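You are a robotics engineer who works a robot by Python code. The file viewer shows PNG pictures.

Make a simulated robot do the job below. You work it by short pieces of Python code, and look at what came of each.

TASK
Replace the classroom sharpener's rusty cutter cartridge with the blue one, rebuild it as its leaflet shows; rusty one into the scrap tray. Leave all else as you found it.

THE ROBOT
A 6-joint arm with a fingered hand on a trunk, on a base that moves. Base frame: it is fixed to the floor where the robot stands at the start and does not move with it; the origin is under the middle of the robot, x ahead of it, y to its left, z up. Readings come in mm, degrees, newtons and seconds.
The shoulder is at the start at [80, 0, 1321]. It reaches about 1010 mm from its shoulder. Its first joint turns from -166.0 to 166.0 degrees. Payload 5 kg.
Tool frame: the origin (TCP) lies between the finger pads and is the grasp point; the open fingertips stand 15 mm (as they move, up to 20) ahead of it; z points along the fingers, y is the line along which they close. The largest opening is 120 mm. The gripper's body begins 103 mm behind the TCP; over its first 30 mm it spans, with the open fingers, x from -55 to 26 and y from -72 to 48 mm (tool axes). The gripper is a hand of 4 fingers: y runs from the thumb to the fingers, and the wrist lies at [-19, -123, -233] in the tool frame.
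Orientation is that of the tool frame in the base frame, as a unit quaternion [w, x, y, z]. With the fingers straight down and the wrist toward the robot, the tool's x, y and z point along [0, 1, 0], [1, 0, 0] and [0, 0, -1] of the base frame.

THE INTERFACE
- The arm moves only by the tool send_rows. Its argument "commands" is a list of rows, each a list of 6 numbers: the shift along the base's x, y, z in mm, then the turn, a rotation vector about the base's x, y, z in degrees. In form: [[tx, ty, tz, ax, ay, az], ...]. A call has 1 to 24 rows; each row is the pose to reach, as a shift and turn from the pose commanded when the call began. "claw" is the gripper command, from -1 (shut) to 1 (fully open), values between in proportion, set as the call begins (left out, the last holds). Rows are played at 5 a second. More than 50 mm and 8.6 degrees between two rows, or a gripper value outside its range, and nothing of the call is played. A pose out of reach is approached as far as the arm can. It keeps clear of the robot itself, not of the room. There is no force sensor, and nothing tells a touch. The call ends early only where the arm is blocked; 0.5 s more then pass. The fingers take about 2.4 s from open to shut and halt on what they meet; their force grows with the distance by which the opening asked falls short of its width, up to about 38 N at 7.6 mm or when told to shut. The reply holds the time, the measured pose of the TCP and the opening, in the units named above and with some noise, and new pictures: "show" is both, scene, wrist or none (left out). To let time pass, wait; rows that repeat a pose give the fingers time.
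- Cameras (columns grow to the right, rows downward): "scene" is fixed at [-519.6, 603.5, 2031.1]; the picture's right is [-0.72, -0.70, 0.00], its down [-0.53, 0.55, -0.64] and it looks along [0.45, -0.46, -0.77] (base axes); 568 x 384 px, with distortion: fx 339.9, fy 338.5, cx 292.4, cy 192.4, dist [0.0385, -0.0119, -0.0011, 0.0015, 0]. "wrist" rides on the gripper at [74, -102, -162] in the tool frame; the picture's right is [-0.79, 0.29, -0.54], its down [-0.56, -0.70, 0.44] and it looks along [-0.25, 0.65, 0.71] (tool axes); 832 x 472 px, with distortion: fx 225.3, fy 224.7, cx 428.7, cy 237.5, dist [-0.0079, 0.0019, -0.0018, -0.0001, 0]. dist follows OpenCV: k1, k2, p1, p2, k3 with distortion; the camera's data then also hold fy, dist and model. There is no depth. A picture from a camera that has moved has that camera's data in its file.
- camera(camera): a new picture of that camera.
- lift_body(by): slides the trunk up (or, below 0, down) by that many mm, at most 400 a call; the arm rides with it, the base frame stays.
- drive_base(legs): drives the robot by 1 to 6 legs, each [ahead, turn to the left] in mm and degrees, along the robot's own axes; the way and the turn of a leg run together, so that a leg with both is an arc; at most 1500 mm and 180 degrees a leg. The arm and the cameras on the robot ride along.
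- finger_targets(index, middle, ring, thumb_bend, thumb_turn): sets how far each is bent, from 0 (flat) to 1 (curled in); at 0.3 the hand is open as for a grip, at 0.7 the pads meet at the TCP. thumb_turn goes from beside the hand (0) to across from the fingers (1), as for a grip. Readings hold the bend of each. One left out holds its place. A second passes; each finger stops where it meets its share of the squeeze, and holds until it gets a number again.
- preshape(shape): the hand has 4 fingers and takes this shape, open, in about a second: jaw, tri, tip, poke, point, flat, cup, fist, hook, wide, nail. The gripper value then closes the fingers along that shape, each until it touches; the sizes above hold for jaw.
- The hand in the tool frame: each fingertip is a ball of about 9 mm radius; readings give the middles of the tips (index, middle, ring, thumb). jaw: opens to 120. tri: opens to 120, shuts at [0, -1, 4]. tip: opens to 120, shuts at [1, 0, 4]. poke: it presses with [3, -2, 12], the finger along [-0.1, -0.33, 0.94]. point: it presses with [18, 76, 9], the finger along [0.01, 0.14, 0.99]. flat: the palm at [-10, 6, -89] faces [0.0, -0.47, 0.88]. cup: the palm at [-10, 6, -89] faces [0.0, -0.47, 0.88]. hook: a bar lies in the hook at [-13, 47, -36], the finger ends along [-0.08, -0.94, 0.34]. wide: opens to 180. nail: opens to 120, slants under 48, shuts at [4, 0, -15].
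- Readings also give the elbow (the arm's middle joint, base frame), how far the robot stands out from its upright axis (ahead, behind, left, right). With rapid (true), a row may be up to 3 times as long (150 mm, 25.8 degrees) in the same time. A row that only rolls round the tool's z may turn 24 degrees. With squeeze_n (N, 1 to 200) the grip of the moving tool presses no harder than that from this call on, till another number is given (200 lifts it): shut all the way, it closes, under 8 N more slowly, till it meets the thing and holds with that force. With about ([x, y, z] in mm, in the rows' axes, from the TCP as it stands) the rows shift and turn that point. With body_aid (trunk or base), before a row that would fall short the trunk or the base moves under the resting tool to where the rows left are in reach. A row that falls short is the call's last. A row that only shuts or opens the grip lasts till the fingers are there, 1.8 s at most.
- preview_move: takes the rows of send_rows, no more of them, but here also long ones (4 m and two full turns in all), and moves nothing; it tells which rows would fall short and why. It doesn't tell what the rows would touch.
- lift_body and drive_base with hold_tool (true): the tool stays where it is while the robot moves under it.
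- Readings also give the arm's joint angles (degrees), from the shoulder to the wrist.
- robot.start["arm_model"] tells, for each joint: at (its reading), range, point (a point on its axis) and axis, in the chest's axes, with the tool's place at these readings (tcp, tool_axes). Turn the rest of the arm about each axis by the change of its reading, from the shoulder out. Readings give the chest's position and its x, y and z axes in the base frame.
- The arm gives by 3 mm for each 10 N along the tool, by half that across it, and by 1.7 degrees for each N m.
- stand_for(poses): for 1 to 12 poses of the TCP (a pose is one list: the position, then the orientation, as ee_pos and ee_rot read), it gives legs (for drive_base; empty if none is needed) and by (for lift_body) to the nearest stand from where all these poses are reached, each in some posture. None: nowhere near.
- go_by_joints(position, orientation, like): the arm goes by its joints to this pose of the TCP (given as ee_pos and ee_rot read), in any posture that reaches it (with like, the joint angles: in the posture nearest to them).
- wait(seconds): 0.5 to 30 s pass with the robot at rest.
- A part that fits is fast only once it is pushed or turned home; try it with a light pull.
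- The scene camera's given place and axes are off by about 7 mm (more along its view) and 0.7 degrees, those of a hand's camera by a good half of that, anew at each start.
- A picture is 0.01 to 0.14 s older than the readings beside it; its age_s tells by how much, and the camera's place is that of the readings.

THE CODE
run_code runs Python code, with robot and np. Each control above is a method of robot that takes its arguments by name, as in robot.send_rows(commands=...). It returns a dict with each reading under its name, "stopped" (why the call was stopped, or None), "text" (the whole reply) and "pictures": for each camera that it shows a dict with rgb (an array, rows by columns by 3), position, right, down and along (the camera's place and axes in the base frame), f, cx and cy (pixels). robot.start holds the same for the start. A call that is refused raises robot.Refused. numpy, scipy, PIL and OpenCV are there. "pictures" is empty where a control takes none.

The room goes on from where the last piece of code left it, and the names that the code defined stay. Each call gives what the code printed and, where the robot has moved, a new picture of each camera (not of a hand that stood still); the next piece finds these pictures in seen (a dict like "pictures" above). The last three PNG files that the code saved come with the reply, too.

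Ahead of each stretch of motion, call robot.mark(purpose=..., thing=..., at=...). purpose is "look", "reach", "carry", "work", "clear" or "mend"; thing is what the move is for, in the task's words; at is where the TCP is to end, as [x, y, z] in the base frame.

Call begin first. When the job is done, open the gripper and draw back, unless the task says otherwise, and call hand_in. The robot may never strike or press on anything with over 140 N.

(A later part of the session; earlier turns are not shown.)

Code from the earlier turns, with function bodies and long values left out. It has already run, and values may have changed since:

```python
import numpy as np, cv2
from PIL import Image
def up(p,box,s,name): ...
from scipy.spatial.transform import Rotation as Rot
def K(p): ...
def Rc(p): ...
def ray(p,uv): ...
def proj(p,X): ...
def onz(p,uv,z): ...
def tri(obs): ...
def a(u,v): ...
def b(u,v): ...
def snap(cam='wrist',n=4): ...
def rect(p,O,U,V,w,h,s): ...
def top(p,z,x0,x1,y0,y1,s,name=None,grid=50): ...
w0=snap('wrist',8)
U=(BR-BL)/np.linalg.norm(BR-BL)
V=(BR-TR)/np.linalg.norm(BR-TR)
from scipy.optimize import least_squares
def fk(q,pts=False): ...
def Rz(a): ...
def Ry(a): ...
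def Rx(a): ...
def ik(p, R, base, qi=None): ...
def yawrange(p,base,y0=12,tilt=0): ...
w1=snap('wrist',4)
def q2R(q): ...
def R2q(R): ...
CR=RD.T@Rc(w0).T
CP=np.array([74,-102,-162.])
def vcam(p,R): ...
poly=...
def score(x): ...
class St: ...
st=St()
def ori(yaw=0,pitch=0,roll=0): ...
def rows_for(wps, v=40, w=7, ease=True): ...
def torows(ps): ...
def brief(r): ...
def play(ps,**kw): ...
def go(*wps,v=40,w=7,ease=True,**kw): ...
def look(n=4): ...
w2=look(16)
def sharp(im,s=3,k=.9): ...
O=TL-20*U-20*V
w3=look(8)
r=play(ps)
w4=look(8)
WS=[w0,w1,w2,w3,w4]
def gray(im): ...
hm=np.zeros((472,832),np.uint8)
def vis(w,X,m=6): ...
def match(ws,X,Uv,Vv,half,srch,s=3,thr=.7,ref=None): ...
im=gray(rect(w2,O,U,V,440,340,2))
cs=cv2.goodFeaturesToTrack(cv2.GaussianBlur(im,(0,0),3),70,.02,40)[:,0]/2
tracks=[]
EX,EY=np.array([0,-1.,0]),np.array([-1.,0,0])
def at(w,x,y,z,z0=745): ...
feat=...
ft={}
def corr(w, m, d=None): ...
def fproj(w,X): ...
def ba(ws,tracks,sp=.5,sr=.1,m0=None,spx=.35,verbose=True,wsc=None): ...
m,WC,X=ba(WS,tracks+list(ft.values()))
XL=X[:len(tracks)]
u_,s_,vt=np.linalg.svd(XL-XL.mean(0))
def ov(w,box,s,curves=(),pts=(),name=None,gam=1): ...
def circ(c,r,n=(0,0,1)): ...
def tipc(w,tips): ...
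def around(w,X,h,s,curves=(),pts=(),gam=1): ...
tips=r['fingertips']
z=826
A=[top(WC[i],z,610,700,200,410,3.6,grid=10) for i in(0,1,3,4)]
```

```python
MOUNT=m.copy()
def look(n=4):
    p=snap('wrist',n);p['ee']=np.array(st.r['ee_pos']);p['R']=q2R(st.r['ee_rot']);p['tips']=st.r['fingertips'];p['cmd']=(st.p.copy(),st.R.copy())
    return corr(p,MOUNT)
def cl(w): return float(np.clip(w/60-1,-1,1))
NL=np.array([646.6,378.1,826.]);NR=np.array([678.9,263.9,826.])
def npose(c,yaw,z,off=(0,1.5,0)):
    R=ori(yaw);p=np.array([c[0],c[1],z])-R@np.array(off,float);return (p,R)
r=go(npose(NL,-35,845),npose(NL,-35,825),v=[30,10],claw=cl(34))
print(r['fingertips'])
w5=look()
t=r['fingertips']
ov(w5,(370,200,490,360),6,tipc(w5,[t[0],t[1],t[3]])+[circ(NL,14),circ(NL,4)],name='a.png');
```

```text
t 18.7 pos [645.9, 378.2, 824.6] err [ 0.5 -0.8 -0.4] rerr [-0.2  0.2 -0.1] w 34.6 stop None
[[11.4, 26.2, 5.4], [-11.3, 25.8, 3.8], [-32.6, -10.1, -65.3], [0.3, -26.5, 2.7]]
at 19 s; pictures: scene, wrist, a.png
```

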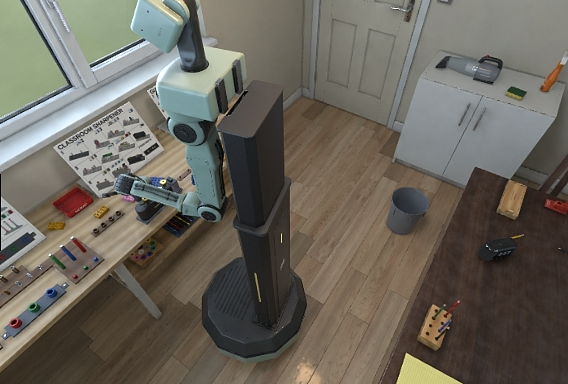

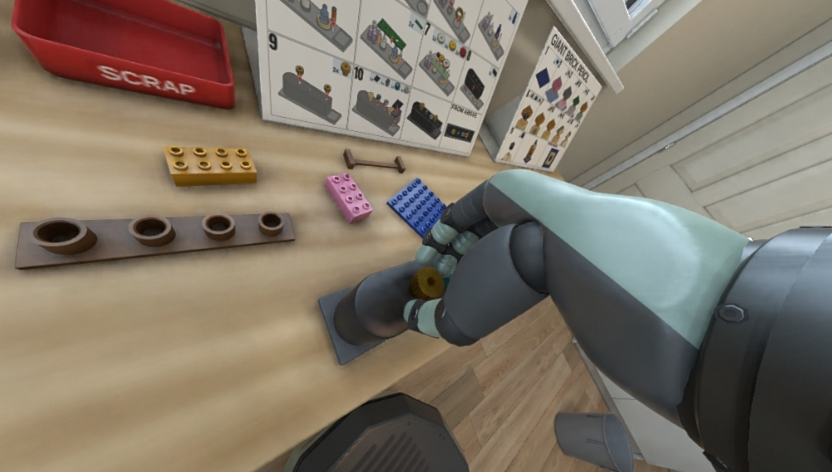

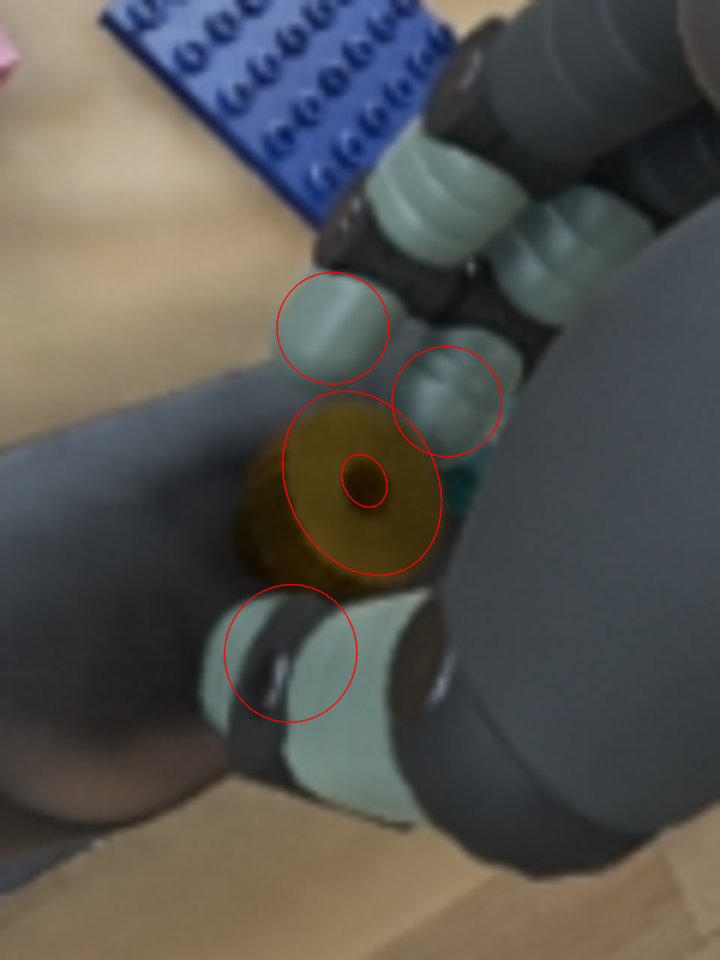

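```python
def grip(w,**kw): return play([(st.p.copy(),st.R.copy())],claw=cl(w),**kw)
robot.mark(purpose='work',thing='left thumb nut',at=[646,378,826])
r=grip(0,squeeze_n=30);print(r['fingertips'])
w6=look()
def twist(c,y0,y1,z0,z1,off=(0,1.5,0),step=15,**kw):
    n=max(int(np.ceil(abs(y1-y0)/step)),1)
    if n>=3:
        n+=1;wts=np.ones(n);wts[0]=wts[-1]=.5;ss=np.cumsum(wts)/wts.sum()
    else: ss=np.arange(1,n+1)/n
    return [npose(c,y0+(y1-y0)*s,z0+(z1-z0)*s,off) for s in ss]
r=play(twist(NL,-35,0,825,825.3,step=8));print(r['fingertips'])
w7=look()
A=[ov(w,(370,200,490,360),6,tipc(w,[w['tips'][i] for i in(0,1,3)])+[circ(NL,14),circ(NL,4)]) for w in(w6,w7)]
Image.fromarray(np.hstack(A)).save('a.png')
A=[top(w,725,570,720,350,470,4,grid=10) for w in(WC[4],w5,w7)]
Image.fromarray(np.hstack(A)).save('b.png')
```

```text
t 19.8 pos [645.6, 378.5, 824.2] err [ 0.2 -0.5 -0.8] rerr [-0.1  0.2 -0.1] w 22.9 stop None
[[11.2, 17.9, 4.4], [-12.1, 20.8, 4.0], [-32.4, -8.2, -67.8], [1.3, -18.8, 2.6]]
t 21.5 pos [643.5, 378.8, 823.8] err [-1.6  0.7 -1.5] rerr [-0.2  0.   0.2] w 18.8 stop None
[[11.2, 17.9, 4.4], [-13.0, 17.7, 3.7], [-32.5, -5.1, -77.6], [2.1, -18.4, 3.3]]
at 21 s; pictures: scene, wrist, a.png, b.png
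```

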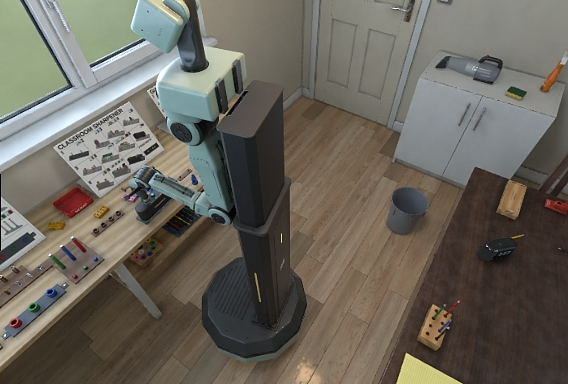

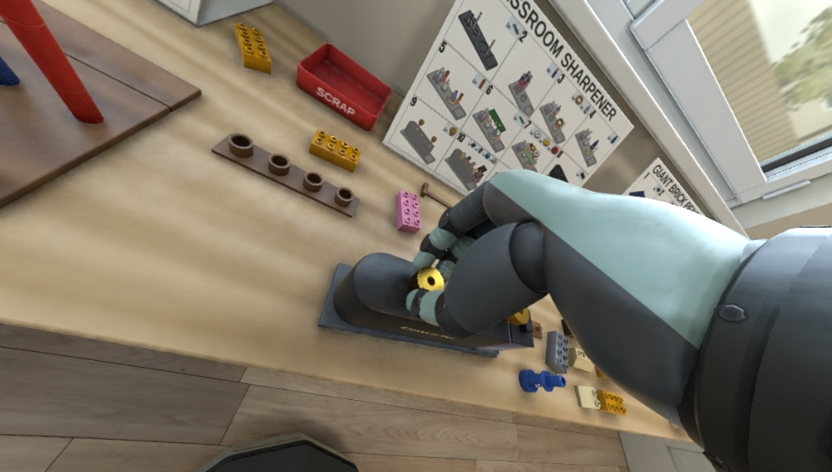

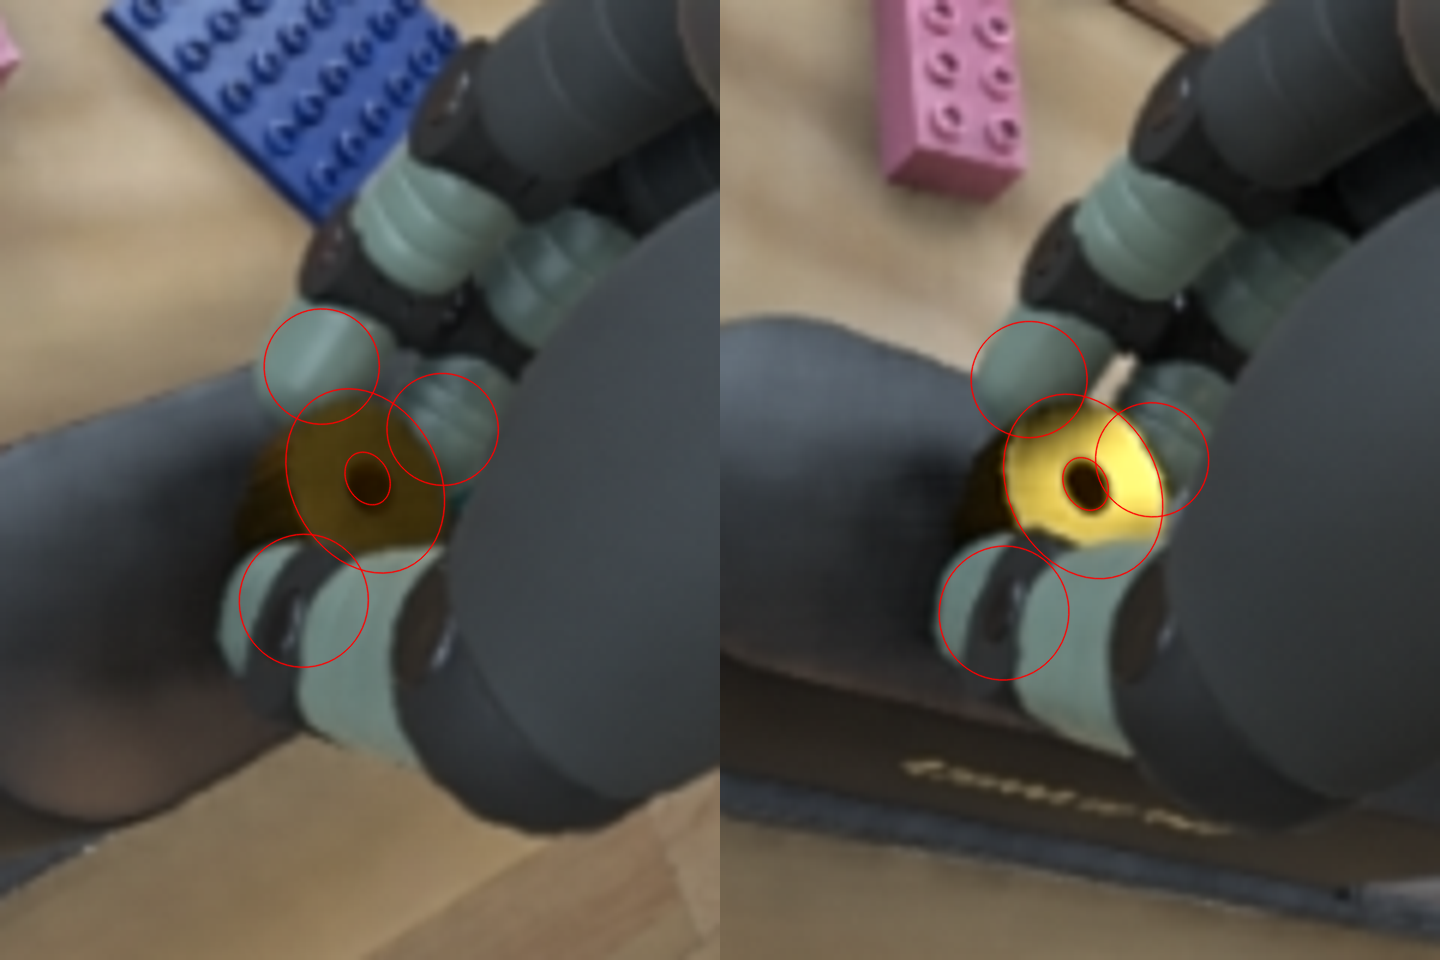

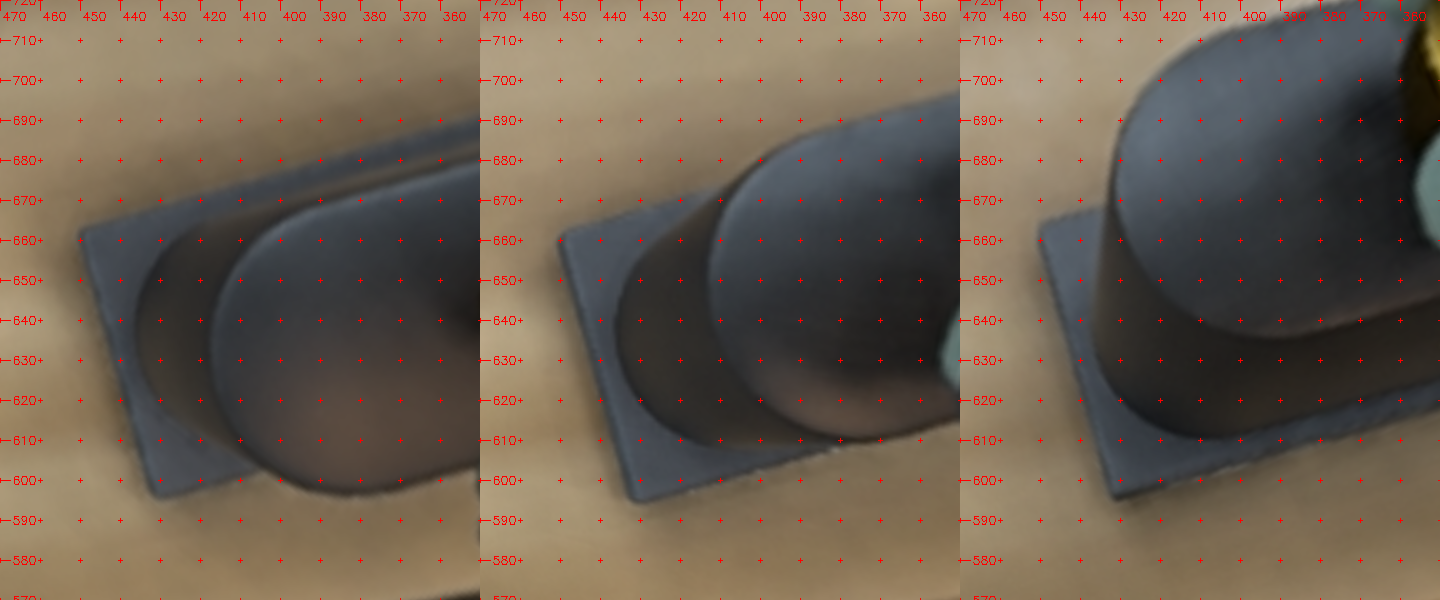

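```python
OFF=(-0.5,2.6,0)
ps=twist(NL,0,115,825.3,826.5,off=OFF,step=8.3)
print(robot.preview_move(commands=torows(ps))['text'])
r=play(ps);print(r['fingertips'],r['joint angles'])
w8=look()
A=[ov(w,(370,200,490,360),6,tipc(w,[w['tips'][i] for i in(0,1,3)])+[circ(NL,14),circ(NL,4)]) for w in(w7,w8)]
Image.fromarray(np.hstack(A)).save('a.png')
```

```text
every row is in reach
fingertips at the last pose, as now bent (base frame): [[629.0, 388.0, 822.0], [650.0, 397.0, 822.0], [679.0, 385.0, 904.0], [652.0, 359.0, 823.0]]
t 24.8 pos [647.3, 374.3, 824.9] err [ 0.1 -1.2 -1.6] rerr [0.2 0.  0.3] w 18.5 stop None
[[12.2, 17.2, 4.4], [-13.0, 17.7, 3.7], [-32.5, -5.1, -77.6], [0.6, -17.6, 3.5]] [21.6, 13.9, 0.0, 86.4, 37.2, -111.1, -101.0]
at 25 s; pictures: scene, wrist, a.png
```

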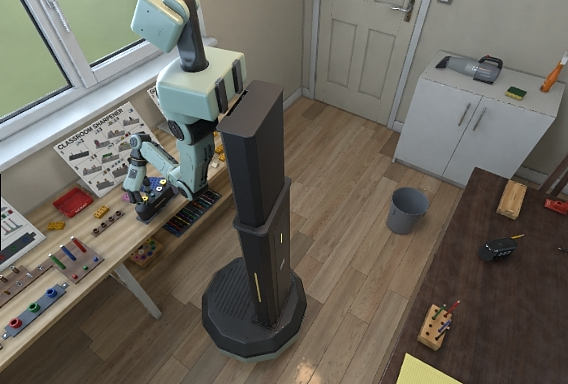

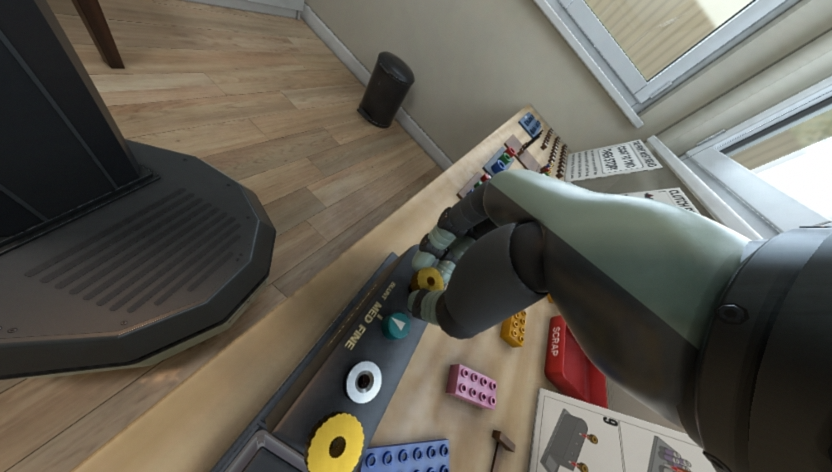

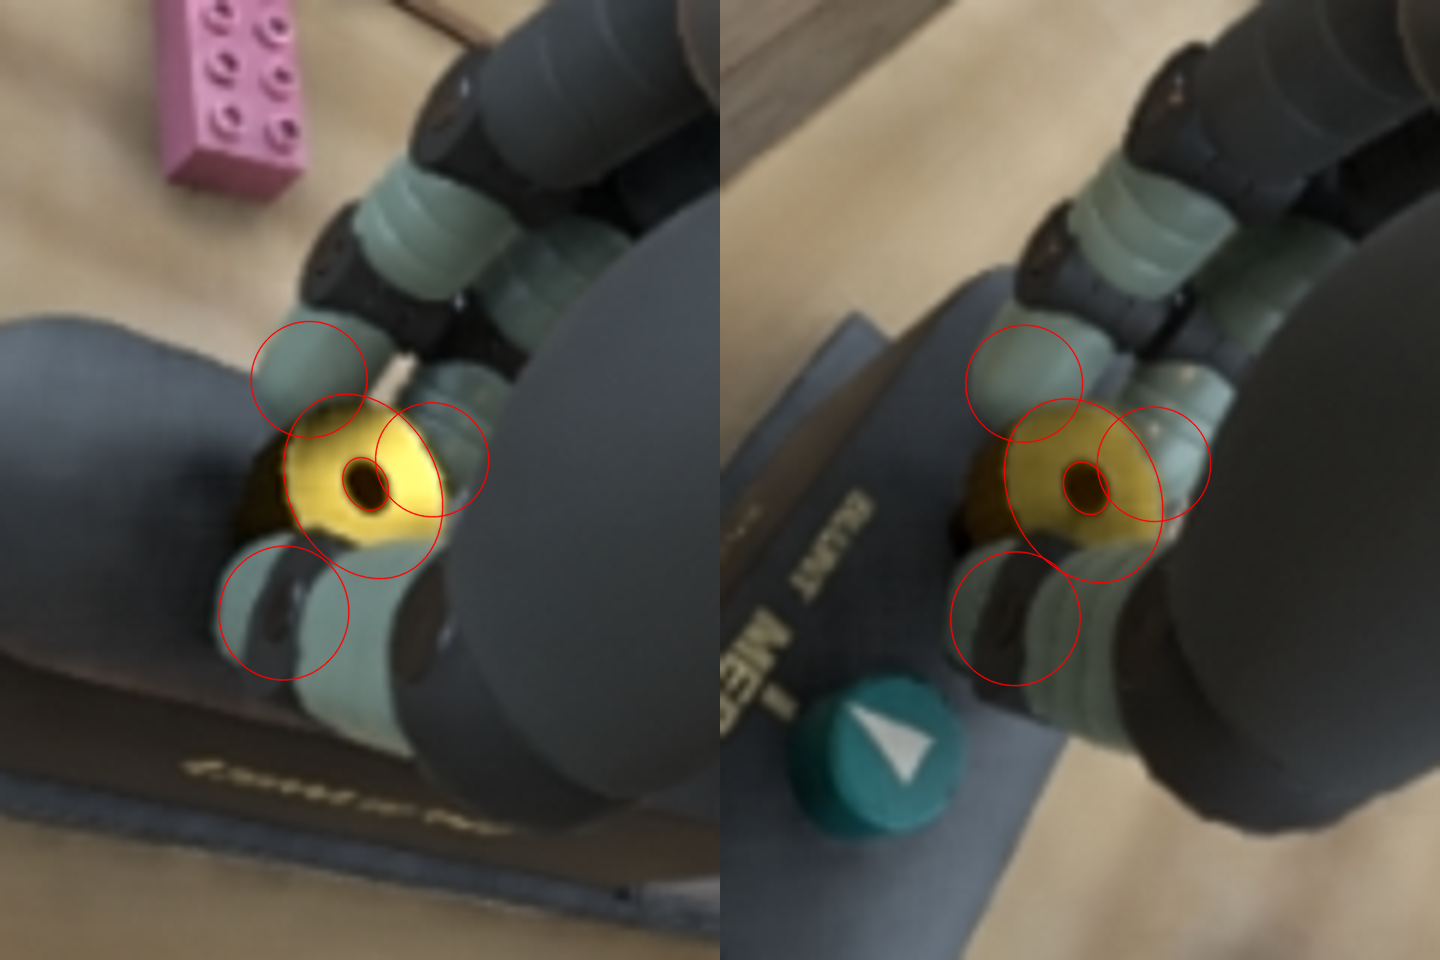

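```python
r=play([npose(NL,115,829.5,OFF)]);print(r['fingertips'])
w9=look()
A=[ov(w,(370,200,490,360),6,tipc(w,[w['tips'][i] for i in(0,1,3)])+[circ(NL,14),circ(NL,4)]) for w in(w8,w9)]
Image.fromarray(np.hstack(A)).save('a.png')
print(w8['position'],w9['position'])
```

```text
t 25.2 pos [647.3, 374.4, 825.4] err [ 0.1 -1.1 -4.1] rerr [0.1 0.1 0.3] w 18.4 stop None
[[12.2, 17.2, 4.4], [-13.0, 17.7, 3.7], [-32.5, -5.1, -77.6], [0.6, -17.6, 3.5]]
[625.  252.  983.2] [626.4 251.2 984. ]
at 25 s; pictures: scene, wrist, a.png
```

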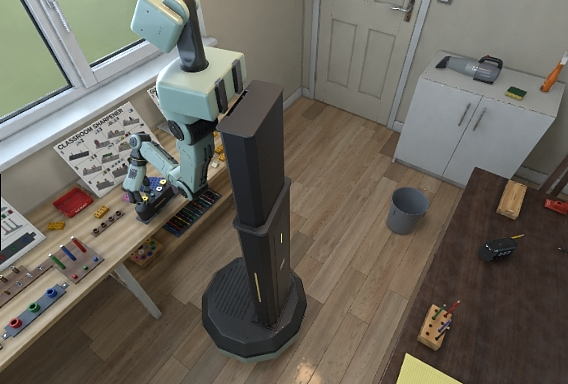

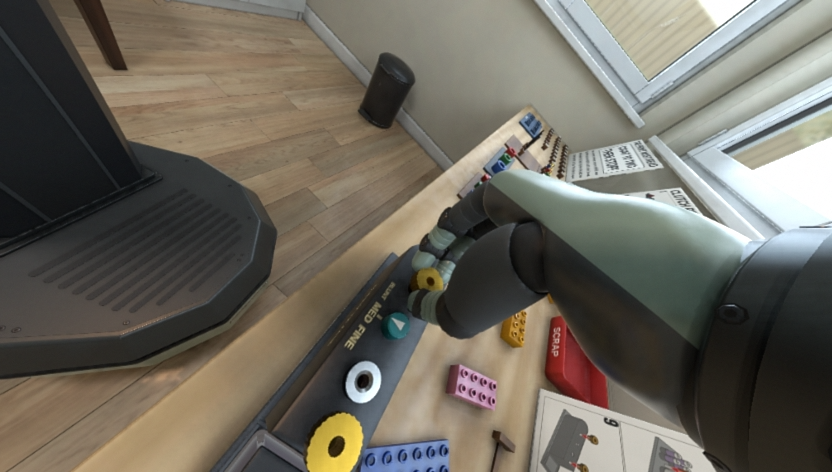

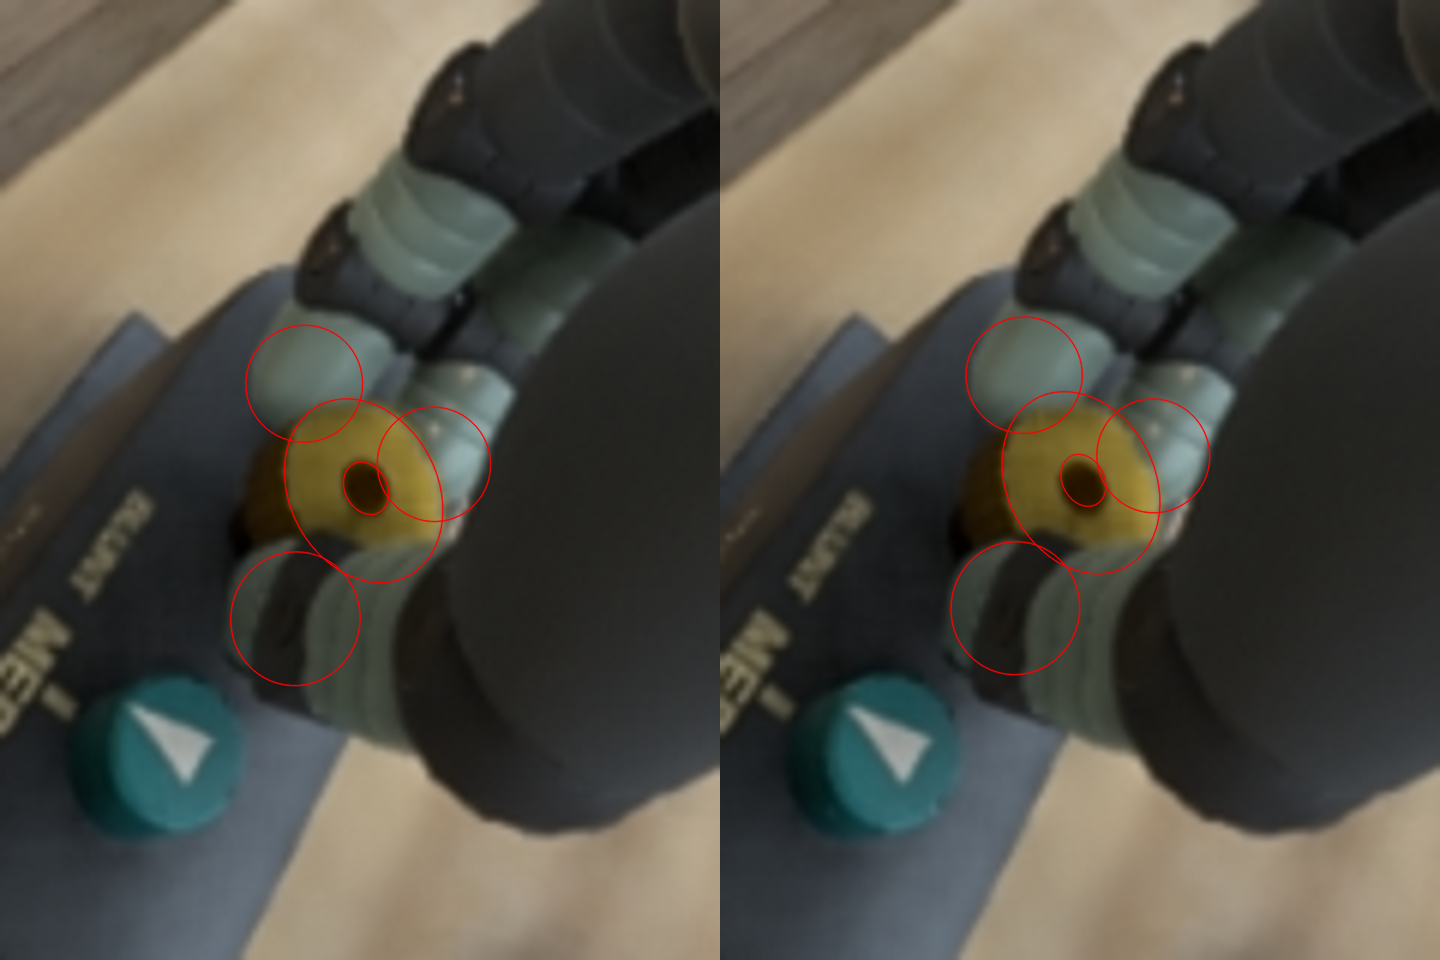

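```python
def fuse(w):
    # camera pose from the TCP reading and from the picture's own data, averaged
    raw=w.get('raw',w);M1=Rc(raw).T;p1=np.array(raw['position'])
    M2=w['R']@CRn;p2=w['ee']+w['R']@CPn
    return p1,M1,p2,M2
ALL=[w0,w1,w2,w3,w4,w5,w6,w7,w8,w9]
ds=[];rs=[]
for w in ALL:
    raw=w.get('raw',w);M1=Rc(raw).T
    Rt=M1@CR.T
    ds.append(Rt.T@(raw['position']-w['ee']));rs.append(Rot.from_matrix(w['R'].T@Rt).as_rotvec(degrees=True))
    print(ds[-1],rs[-1].round(2).tolist(), w['R'].T@(raw['position']-w['ee']))
print(np.mean(ds,0),np.std(ds,0),np.mean(rs,0).round(2).tolist(),np.std(rs,0).round(2).tolist())
A=[top(w,814,630,685,280,360,6,grid=10) for w in(WC[0],WC[1],WC[3],WC[4],w8,w9)]
Image.fromarray(np.vstack([np.hstack(A[:3]),np.hstack(A[3:])])).save('b.png')
```

```text
[  74.8 -101.  -163.3] [0.0, 0.0, 0.0] [  74.8 -101.  -163.3]
[  74.6 -101.2 -161.3] [-0.11, 0.09, -0.14] [  74.1 -101.7 -161.2]
[  73.4 -102.  -162.6] [-0.07, 0.15, 0.08] [  73.1 -102.1 -162.7]
[  76.2 -100.7 -162.4] [-0.02, 0.15, -0.01] [  75.7 -100.8 -162.6]
[  74.7 -102.3 -162.1] [-0.17, 0.27, -0.22] [  73.6 -103.1 -162.2]
[  74.8 -103.3 -162.5] [0.03, 0.16, -0.11] [  74.2 -103.3 -162.7]
[  74.9 -103.2 -162.4] [-0.03, 0.1, -0.11] [  74.4 -103.4 -162.5]
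[  74.1 -100.4 -163.2] [-0.05, 0.24, 0.04] [  73.5 -100.5 -163.4]
[  74.5  -99.7 -162.8] [-0.14, 0.13, -0.05] [  74.  -100.1 -162.8]
[  74.  -101.1 -163. ] [-0.21, 0.11, -0.08] [  73.5 -101.8 -162.7]
[  74.6 -101.5 -162.6] [0.7 1.1 0.6] [-0.08, 0.14, -0.06] [0.07, 0.07, 0.09]
at 25 s; pictures: b.png
```

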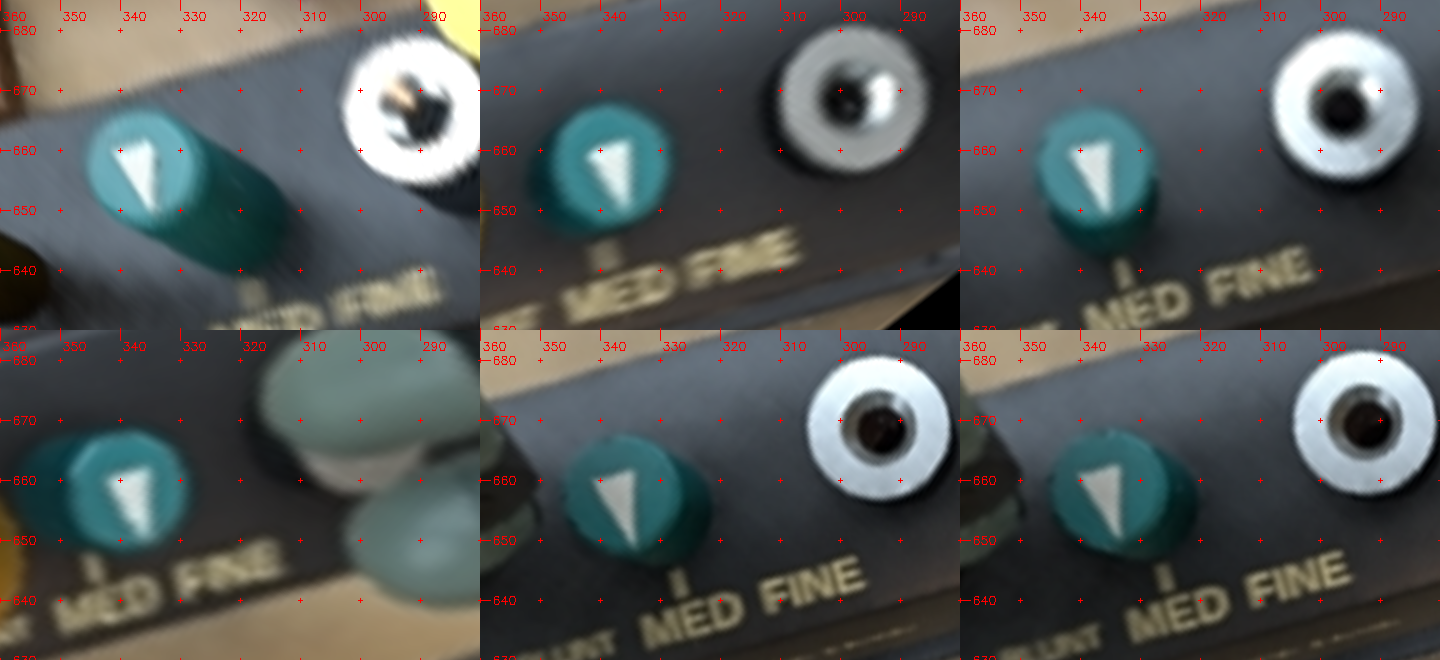

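```python
def eeraw(w):
    M=w['R']@CR;o=dict(w);o['cam']=w.get('cam',w.get('raw',{k:w[k] for k in('position','right','down','along')}))
    o['raw']=dict(position=w['ee']+w['R']@CP,right=M[:,0],down=M[:,1],along=M[:,2]);return o
ALLe=[corr(eeraw(w),MOUNT) for w in ALL]
Nn=vt[2];cL=XL.mean(0)
U=U-Nn*(U@Nn);U/=np.linalg.norm(U);V=V-Nn*(V@Nn)-U*(V@U);V/=np.linalg.norm(V);O=O-Nn*((O-cL)@Nn)
im=gray(rect(ALLe[2],O,U,V,440,340,2))
cs=cv2.goodFeaturesToTrack(cv2.GaussianBlur(im,(0,0),3),70,.02,45)[:,0]/2
LM=[(O+u*U+v*V,U,V,14) for u,v in cs if 25<u<400 and 20<v<300]
def H(x,y,z,h): return (np.array([x,y,z],float),EX,EY,h)
LM+=[H(657.7,337,812,7),H(639,328,799,10),H(645,313,799,8),H(632,358,799,9),H(678.9,263.9,826,10),H(669.5,297,805,10),
 H(800,543,741,22),H(739.3,495.8,739,10),H(731.1,535,739,10),H(723.1,575.2,739,10),H(715,614,739,10),H(790,410,741,18),
 H(594.8,431.2,726,7),H(662,450,726,7),H(797,350,725,12),H(855,287,725,12),H(795,230,725,12),H(735,292,725,12),H(755,478,723,8),H(725,472,723,8)]
def mktracks(ws,LM,srch=4):
    T=[];ids=[]
    for k,(X_,u,v,h) in enumerate(LM):
        t=match(ws,X_,u,v,h,srch,thr=.75)
        if t:T.append(t);ids.append(k)
    return T,ids
T,ids=mktracks(ALLe,LM,5)
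m,AC,X=ba(ALLe,T,sp=.25,sr=.08,m0=MOUNT,spx=.2)
for k,x,t in zip(ids,X,T):
    if LM[k][1] is EX: print(LM[k][0],x,list(t))
```

```text
mount [1.35, 2.08, 3.05, 0.27, -0.08, -0.23] sd [0.7, 0.62, 0.94, 0.05, 0.06, 0.05]
0 [0.21, -0.01, -0.03, -0.04, -0.1, 0.03] 30 med px 0.05
1 [0.08, -0.13, -0.25, -0.11, 0.0, 0.0] 18 med px 0.12
2 [0.01, -0.32, -0.0, 0.03, -0.05, -0.17] 61 med px 0.04
3 [-0.35, 0.11, 0.17, -0.11, -0.02, 0.03] 57 med px 0.06
4 [-0.39, 0.46, 0.2, 0.02, -0.01, 0.2] 37 med px 0.08
5 [0.08, 0.19, 0.16, 0.12, 0.07, 0.06] 44 med px 0.05
6 [0.08, 0.25, 0.09, 0.05, 0.06, 0.07] 44 med px 0.05
7 [0.63, -0.45, 0.03, -0.03, -0.13, -0.14] 52 med px 0.04
8 [-0.24, -0.07, -0.13, -0.05, 0.11, -0.08] 7 med px 0.11
9 [-0.12, -0.03, -0.23, -0.05, 0.09, 0.02] 7 med px 0.1
[657.7 337.  812. ] [658.2 337.  815. ] [3, 0, 1, 4]
[639. 328. 799.] [638.1 329.  800.8] [8, 0, 1, 3, 9]
[645. 313. 799.] [644.1 313.9 800.7] [8, 0, 1, 3, 9]
[632. 358. 799.] [631.2 358.8 800.7] [9, 0, 3, 8]
[678.9 263.9 826. ] [680.2 264.7 827.6] [1, 0]
[669.5 297.  805. ] [669.2 297.3 809.9] [3, 0, 1]
[800. 543. 741.] [800.9 543.6 741.6] [4, 1, 3, 5, 6]
[739.3 495.8 739. ] [739.7 495.8 740.3] [4, 1, 3, 5, 6, 7]
[731.1 535.  739. ] [731.3 535.  740.3] [4, 1, 3, 5, 6, 7]
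[723.1 575.2 739. ] [723.3 575.4 739.8] [4, 1, 3, 5, 6, 7]
[715. 614. 739.] [715.7 614.7 740.6] [5, 1, 3, 6, 7]
[790. 410. 741.] [791.2 410.  742.3] [4, 5, 6]
[594.8 431.2 726. ] [595.6 430.7 726.7] [5, 1, 3, 4, 6, 7, 8, 9]
[662. 450. 726.] [662.8 450.2 728.5] [5, 1, 4, 6, 7]
[797. 350. 725.] [798.4 349.7 725.8] [2, 0, 3, 4, 5, 6, 8, 9]
[855. 287. 725.] [855.3 286.6 728.8] [2, 0, 3, 4, 5, 6]
[795. 230. 725.] [795.  230.2 731. ] [2, 1, 4]
[735. 292. 725.] [691.6 276.9 827. ] [8, 9]
[755. 478. 723.] [756.  478.  723.7] [4, 1, 7]
[725. 472. 723.] [726.1 471.8 722.5] [4, 1, 3, 5, 6, 7]
at 25 s; pictures: none, as the robot has not moved
```

```python
MOUNT=m.copy()
def look(n=4):
    p=snap('wrist',n);p['ee']=np.array(st.r['ee_pos']);p['R']=q2R(st.r['ee_rot']);p['tips']=st.r['fingertips'];p['cmd']=(st.p.copy(),st.R.copy())
    w=corr(eeraw(p),MOUNT);VIEWS.append(w);return w
VIEWS=list(AC)
def hole(w,X,rad=4,h=7,s=8,dark=True):
    # centre of a dark round hole near X, in the level plane through X
    X=np.array(X,float)
    for it in range(3):
        g=gray(rect(w,X-EX*h-EY*h,EX,EY,2*h,2*h,s));yy,xx=np.mgrid[:g.shape[0],:g.shape[1]]/s-h
        if not dark:g=-g
        rr=np.hypot(xx,yy);lo=np.percentile(g[rr<h],8);hi=np.median(g[(rr>rad+1.5)&(rr<h)])
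        wt=np.clip((hi-g)/(hi-lo)*2-.5,0,1)*(rr<h)
        X=X+EX*(wt*xx).sum()/wt.sum()+EY*(wt*yy).sum()/wt.sum()
    return X
print([hole(AC[i],[646.6,378.1,827.6]) for i in(1,3,4,5,6,7,8,9)])
print([hole(AC[i],[679,264,827.6]) for i in(0,1,3,8,9)])
```

```text
[array([646.9, 376.4, 827.6]), array([646.8, 376.3, 827.6]), array([647.2, 376.7, 827.6]), array([646.5, 376.7, 827.6]), array([646.4, 376.5, 827.6]), array([646.2, 377.2, 827.6]), array([647.4, 375.5, 827.6]), array([647.2, 375.8, 827.6])]
[array([679. , 262.2, 827.6]), array([679.3, 262.1, 827.6]), array([679.2, 262.4, 827.6]), array([679.6, 262.2, 827.6]), array([679.4, 262.3, 827.6])]
at 25 s; pictures: none, as the robot has not moved
```

```python
NL=np.array([646.8,376.6,827.6]);NR=np.array([679.3,262.3,827.6])
OFF=(-0.3,2.0,0)
def rollrows(p,y0,y1,step=17):
    n=int(np.ceil(abs(y1-y0)/step))+1;wts=np.ones(n);wts[0]=wts[-1]=.5;ss=np.cumsum(wts)/wts.sum()
    return [(np.array(p,float),ori(y0+(y1-y0)*s)) for s in ss]
def regrip(c,y0,y1,z0,z1,lift=6,sq=30):
    play([npose(c,y0,z0,OFF)],claw=cl(38))
    mid=np.array([c[0],c[1],z0+lift])
    ps=[(mid,ori(y0))]+rollrows(mid,y0,y1)+[npose(c,y1,z1+2,OFF),npose(c,y1,z1,OFF)]
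    play(ps)
    return grip(0,squeeze_n=sq)
mid=np.array([NL[0],NL[1],832]);print(robot.preview_move(commands=torows([(mid,ori(115))]+rollrows(mid,115,-65)))['text'])
r=regrip(NL,115,-65,826,826.5);print(r['fingertips'])
wa=look()
r=play(twist(NL,-65,115,828,830,off=OFF,step=8.3));print(r['fingertips'])
wb=look()
A=[ov(w,(370,200,490,360),6,tipc(w,[w['tips'][i] for i in(0,1,3)])+[circ(NL,14),circ(NL,4)]) for w in(wa,wb)]
Image.fromarray(np.hstack(A)).save('a.png')
```

```text
would fall short: row 13 (row 13: joint 5 at its end (1 is at the shoulder); short by 1.0 mm and 171.0 degrees; another posture of the arm reaches the last pose; with body_aid the robot looks for a place from which the rows are in reach)
fingertips at the last pose, as now bent (base frame): [[664.0, 367.0, 828.0], [643.0, 356.0, 828.0], [614.0, 368.0, 910.0], [639.0, 393.0, 829.0]]
t 25.8 pos [647.5, 374.6, 825.4] err [ 0.1 -0.1 -0.6] rerr [0.2 0.  0.2] w 22.4 stop None
t 29.4 pos [645.4, 379.5, 826.4] err [-0.8  1.  -0.1] rerr [ 0.  -0.1 -0. ] w 40.1 stop None
t 31.3 pos [644.8, 377.9, 826.3] err [-1.4 -0.6 -0.2] rerr [ 0.1 -0.1  0.1] w 19.1 stop None
[[11.9, 17.8, 5.2], [-11.0, 18.7, 4.4], [-33.2, -8.2, -72.2], [-0.1, -18.0, 2.8]]
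t 36.2 pos [647.2, 375.1, 827.5] err [-0.2  0.4 -2.5] rerr [ 0.3 -0.3 -0. ] w 16.2 stop None
[[11.9, 17.8, 5.2], [-11.5, 17.3, 4.5], [-32.6, -5.2, -78.2], [-1.2, -18.7, 3.2]]
at 36 s; pictures: scene, wrist, a.png
```

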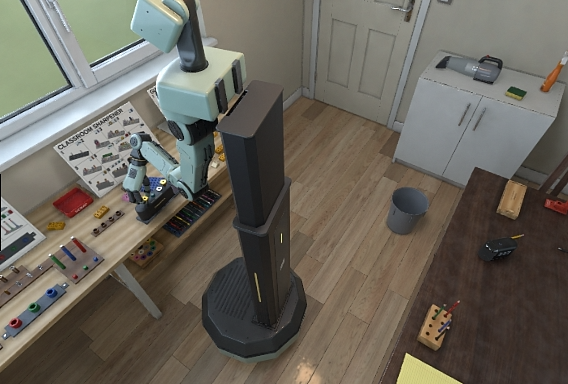

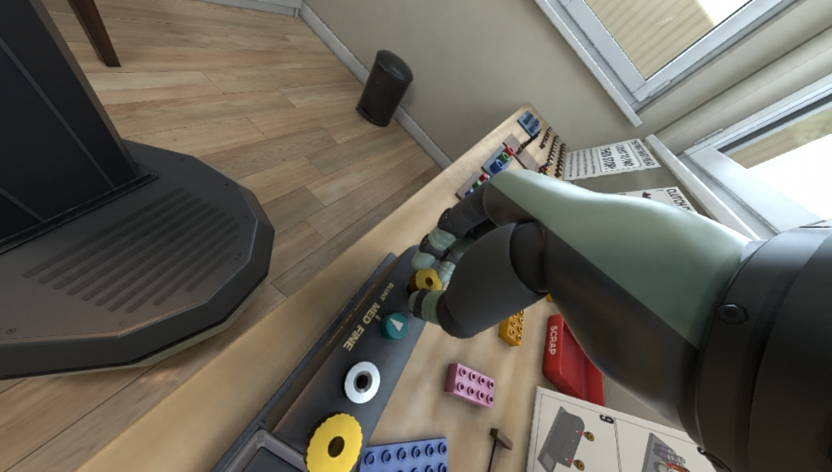

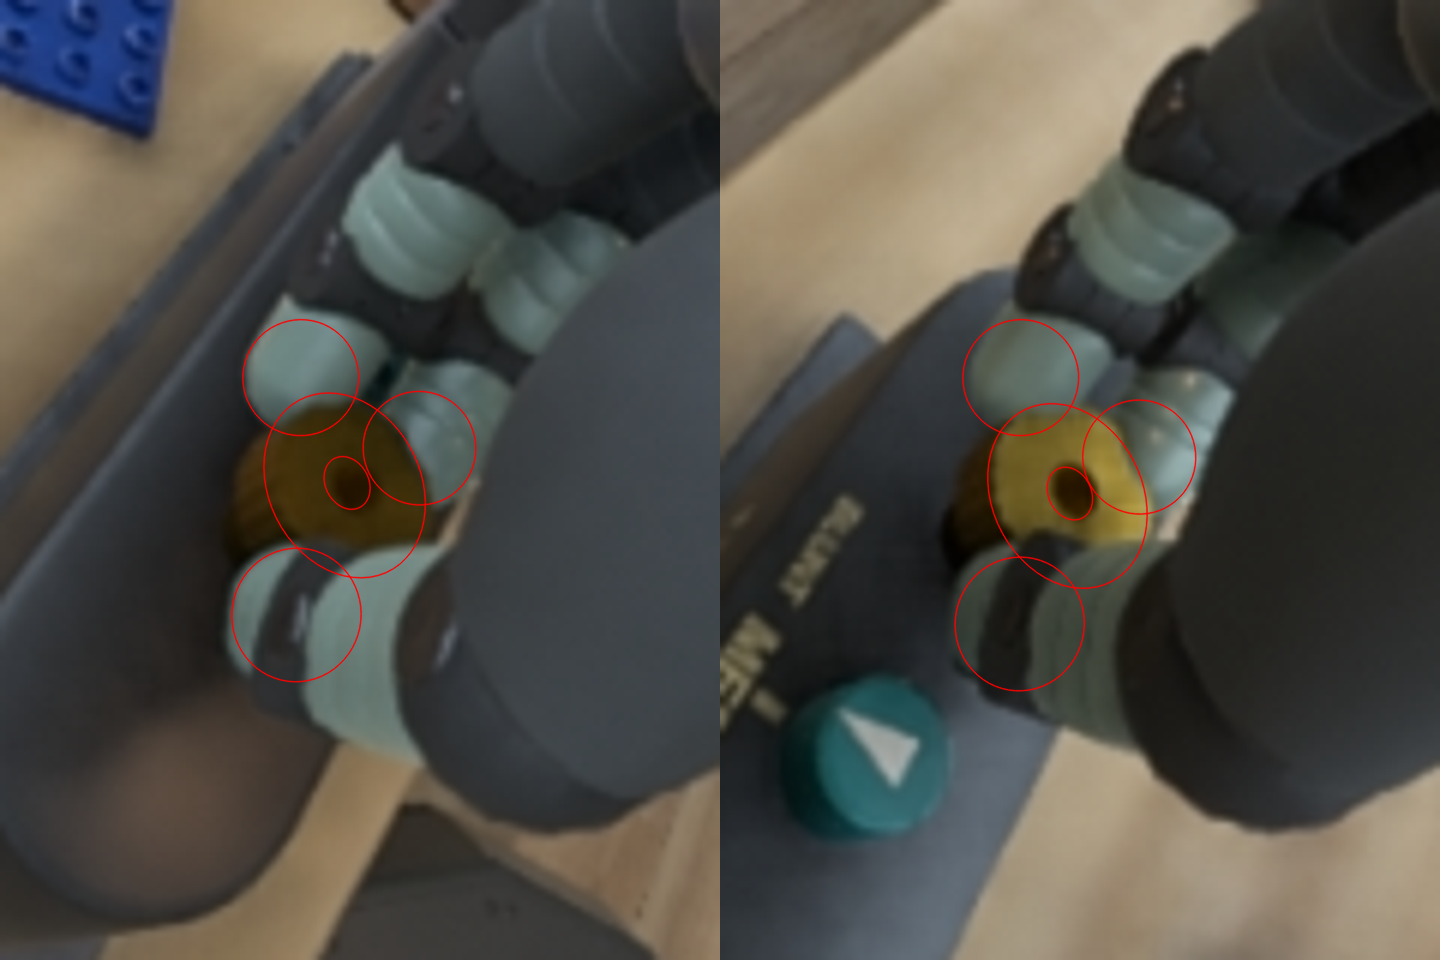

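```python
def torows(ps):
    out=[];prev=np.zeros(3)
    for p,R in ps:
        v=Rot.from_matrix(R@st.R.T).as_rotvec(degrees=True);n=np.linalg.norm(v)
        if n>90:
            v2=v/n*(n-360)
            if np.linalg.norm(v2-prev)<np.linalg.norm(v-prev): v=v2
        prev=v;out.append([float(x) for x in np.r_[p-st.p,v]])
    return out
# landmarks with fixed reference patches, for resection of new pictures
LMK=[]
for k,x,t in zip(ids,X,T):
    if len(t)>=3 and np.linalg.norm(x-LM[k][0])<12 and not (LM[k][1] is EX and x[2]>790):
        LMK.append((x,LM[k][1],LM[k][2],LM[k][3],list(t)))
def resect(w,extra=(),sp=.3,sr=.1,verbose=False,skip=None):
    P=[];Q=[]
    for x,u,v,h,vs in list(LMK)+list(extra):
        if skip is not None and skip(x): continue
        if not vis(w,[x+u*i*h+v*j*h for i in(-1,1) for j in(-1,1)]): continue
        d=(w['position']-x);d/=np.linalg.norm(d)
        best=max(vs,key=lambda i:d@(VIEWS[i]['position']-x)/np.linalg.norm(VIEWS[i]['position']-x))
        t=match([VIEWS[best],w],x,u,v,h,3,thr=.8,ref=0)
        if 1 in t:P.append(x);Q.append(t[1])
    if len(P)<2: return w
    P=np.array(P);Q=np.array(Q);piv=w['ee']
    def mk(d):
        Rr=Rot.from_rotvec(d[3:],degrees=True).as_matrix();o=dict(w)
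        o.update(position=piv+Rr@(w['position']-piv)+d[:3],right=Rr@w['right'],down=Rr@w['down'],along=Rr@w['along'],ee=piv+d[:3],R=Rr@w['R']);return o
    def f(d):
        e=((fproj(mk(d),P)-Q)/.25).ravel();return np.r_[d/[sp,sp,sp,sr,sr,sr],np.sign(e)*np.sqrt(4*np.log1p(e*e/4))]
    d=least_squares(f,np.zeros(6)).x
    if verbose:print('resect',len(P),d.round(2).tolist())
    return mk(d)
def nutz(w,c,z=None):
    h=hole(w,[c[0],c[1],c[2] if z is None else z]);o=w['position'];d=h-o
    t=((c[:2]-o[:2])@d[:2])/(d[:2]@d[:2]);P=o+t*d;return round(P[2],2),(P[:2]-c[:2]).round(2).tolist()
txt=[(x,EX,EY,LM[k][3],list(t)) for k,x,t in zip(ids,X,T) if LM[k][1] is EX and 795<x[2]<805]
for w in [AC[4],AC[5],AC[7],AC[8],AC[9],wa,wb]:
    print(nutz(w,NL),nutz(resect(w,txt,verbose=True),NL))
```

```text
resect 36 [0.0, -0.01, -0.0, 0.0, -0.0, 0.0]
(np.float64(827.4), [0.37, -0.02]) (np.float64(827.41), [0.37, -0.02])
resect 44 [0.01, -0.01, -0.01, 0.0, -0.0, 0.0]
(np.float64(827.37), [-0.26, -0.09]) (np.float64(827.38), [-0.25, -0.09])
resect 53 [0.02, -0.02, 0.01, -0.0, 0.0, 0.0]
(np.float64(826.6), [0.07, 0.1]) (np.float64(826.64), [0.07, 0.09])
resect 6 [-0.0, -0.0, 0.0, -0.0, -0.0, 0.0]
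(np.float64(826.34), [0.78, -0.13]) (np.float64(826.34), [0.78, -0.13])
resect 6 [-0.0, 0.0, -0.0, -0.0, -0.0, 0.0]
(np.float64(826.66), [0.53, -0.09]) (np.float64(826.66), [0.53, -0.09])
resect 22 [1.3, 0.36, -0.18, 0.0, 0.1, 0.14]
(np.float64(828.89), [-1.35, 0.23]) (np.float64(827.99), [-0.14, 0.02])
resect 6 [0.05, -0.56, -0.37, -0.11, 0.11, -0.13]
(np.float64(828.38), [0.44, -0.08]) (np.float64(827.34), [0.57, -0.1])
at 36 s; pictures: none, as the robot has not moved
```

```python
turned={'L':330}
def stroke(c,key,ya=-63,yb=115,cur=None):
    z=st.r['ee_pos'][2]
    cur=yb if cur is None else cur
    regrip(c,cur,ya,z,z-.3)
    z1=st.r['ee_pos'][2]
    r=play(twist(c,ya,yb,z1+1.5,z1+4.2,off=OFF,step=8.3));turned[key]+=yb-ya
    print('turned',turned[key],'rise',round(r['ee_pos'][2]-z1,1));return r
r=stroke(NL,'L')
wb2=look();print(nutz(resect(wb2,txt,verbose=True),NL))
A=[ov(w,(370,200,490,360),6,[circ(NL,14),circ(NL,4)]) for w in(wb,wb2)]
Image.fromarray(np.hstack(A)).save('a.png')
```

```text
t 37.0 pos [647.9, 376.0, 827.9] err [0.5 1.3 0.4] rerr [ 0.2 -0.2 -0.2] w 22.3 stop None
t 40.9 pos [644.9, 379.8, 826.7] err [-1.3  1.3 -0.5] rerr [ 0.1 -0.1  0.4] w 39.5 stop None
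t 42.6 pos [645.0, 379.8, 826.5] err [-1.2  1.3 -0.7] rerr [ 0.  -0.1 -0. ] w 17.9 stop None
t 47.6 pos [646.8, 375.7, 828.3] err [-0.6  1.  -2.4] rerr [0.1 0.1 0.3] w 16.3 stop None
turned 508 rise 1.8
resect 6 [0.81, -0.91, -0.46, -0.17, 0.04, 0.0]
(np.float64(828.12), [0.28, -0.05])
at 48 s; pictures: scene, wrist, a.png
```

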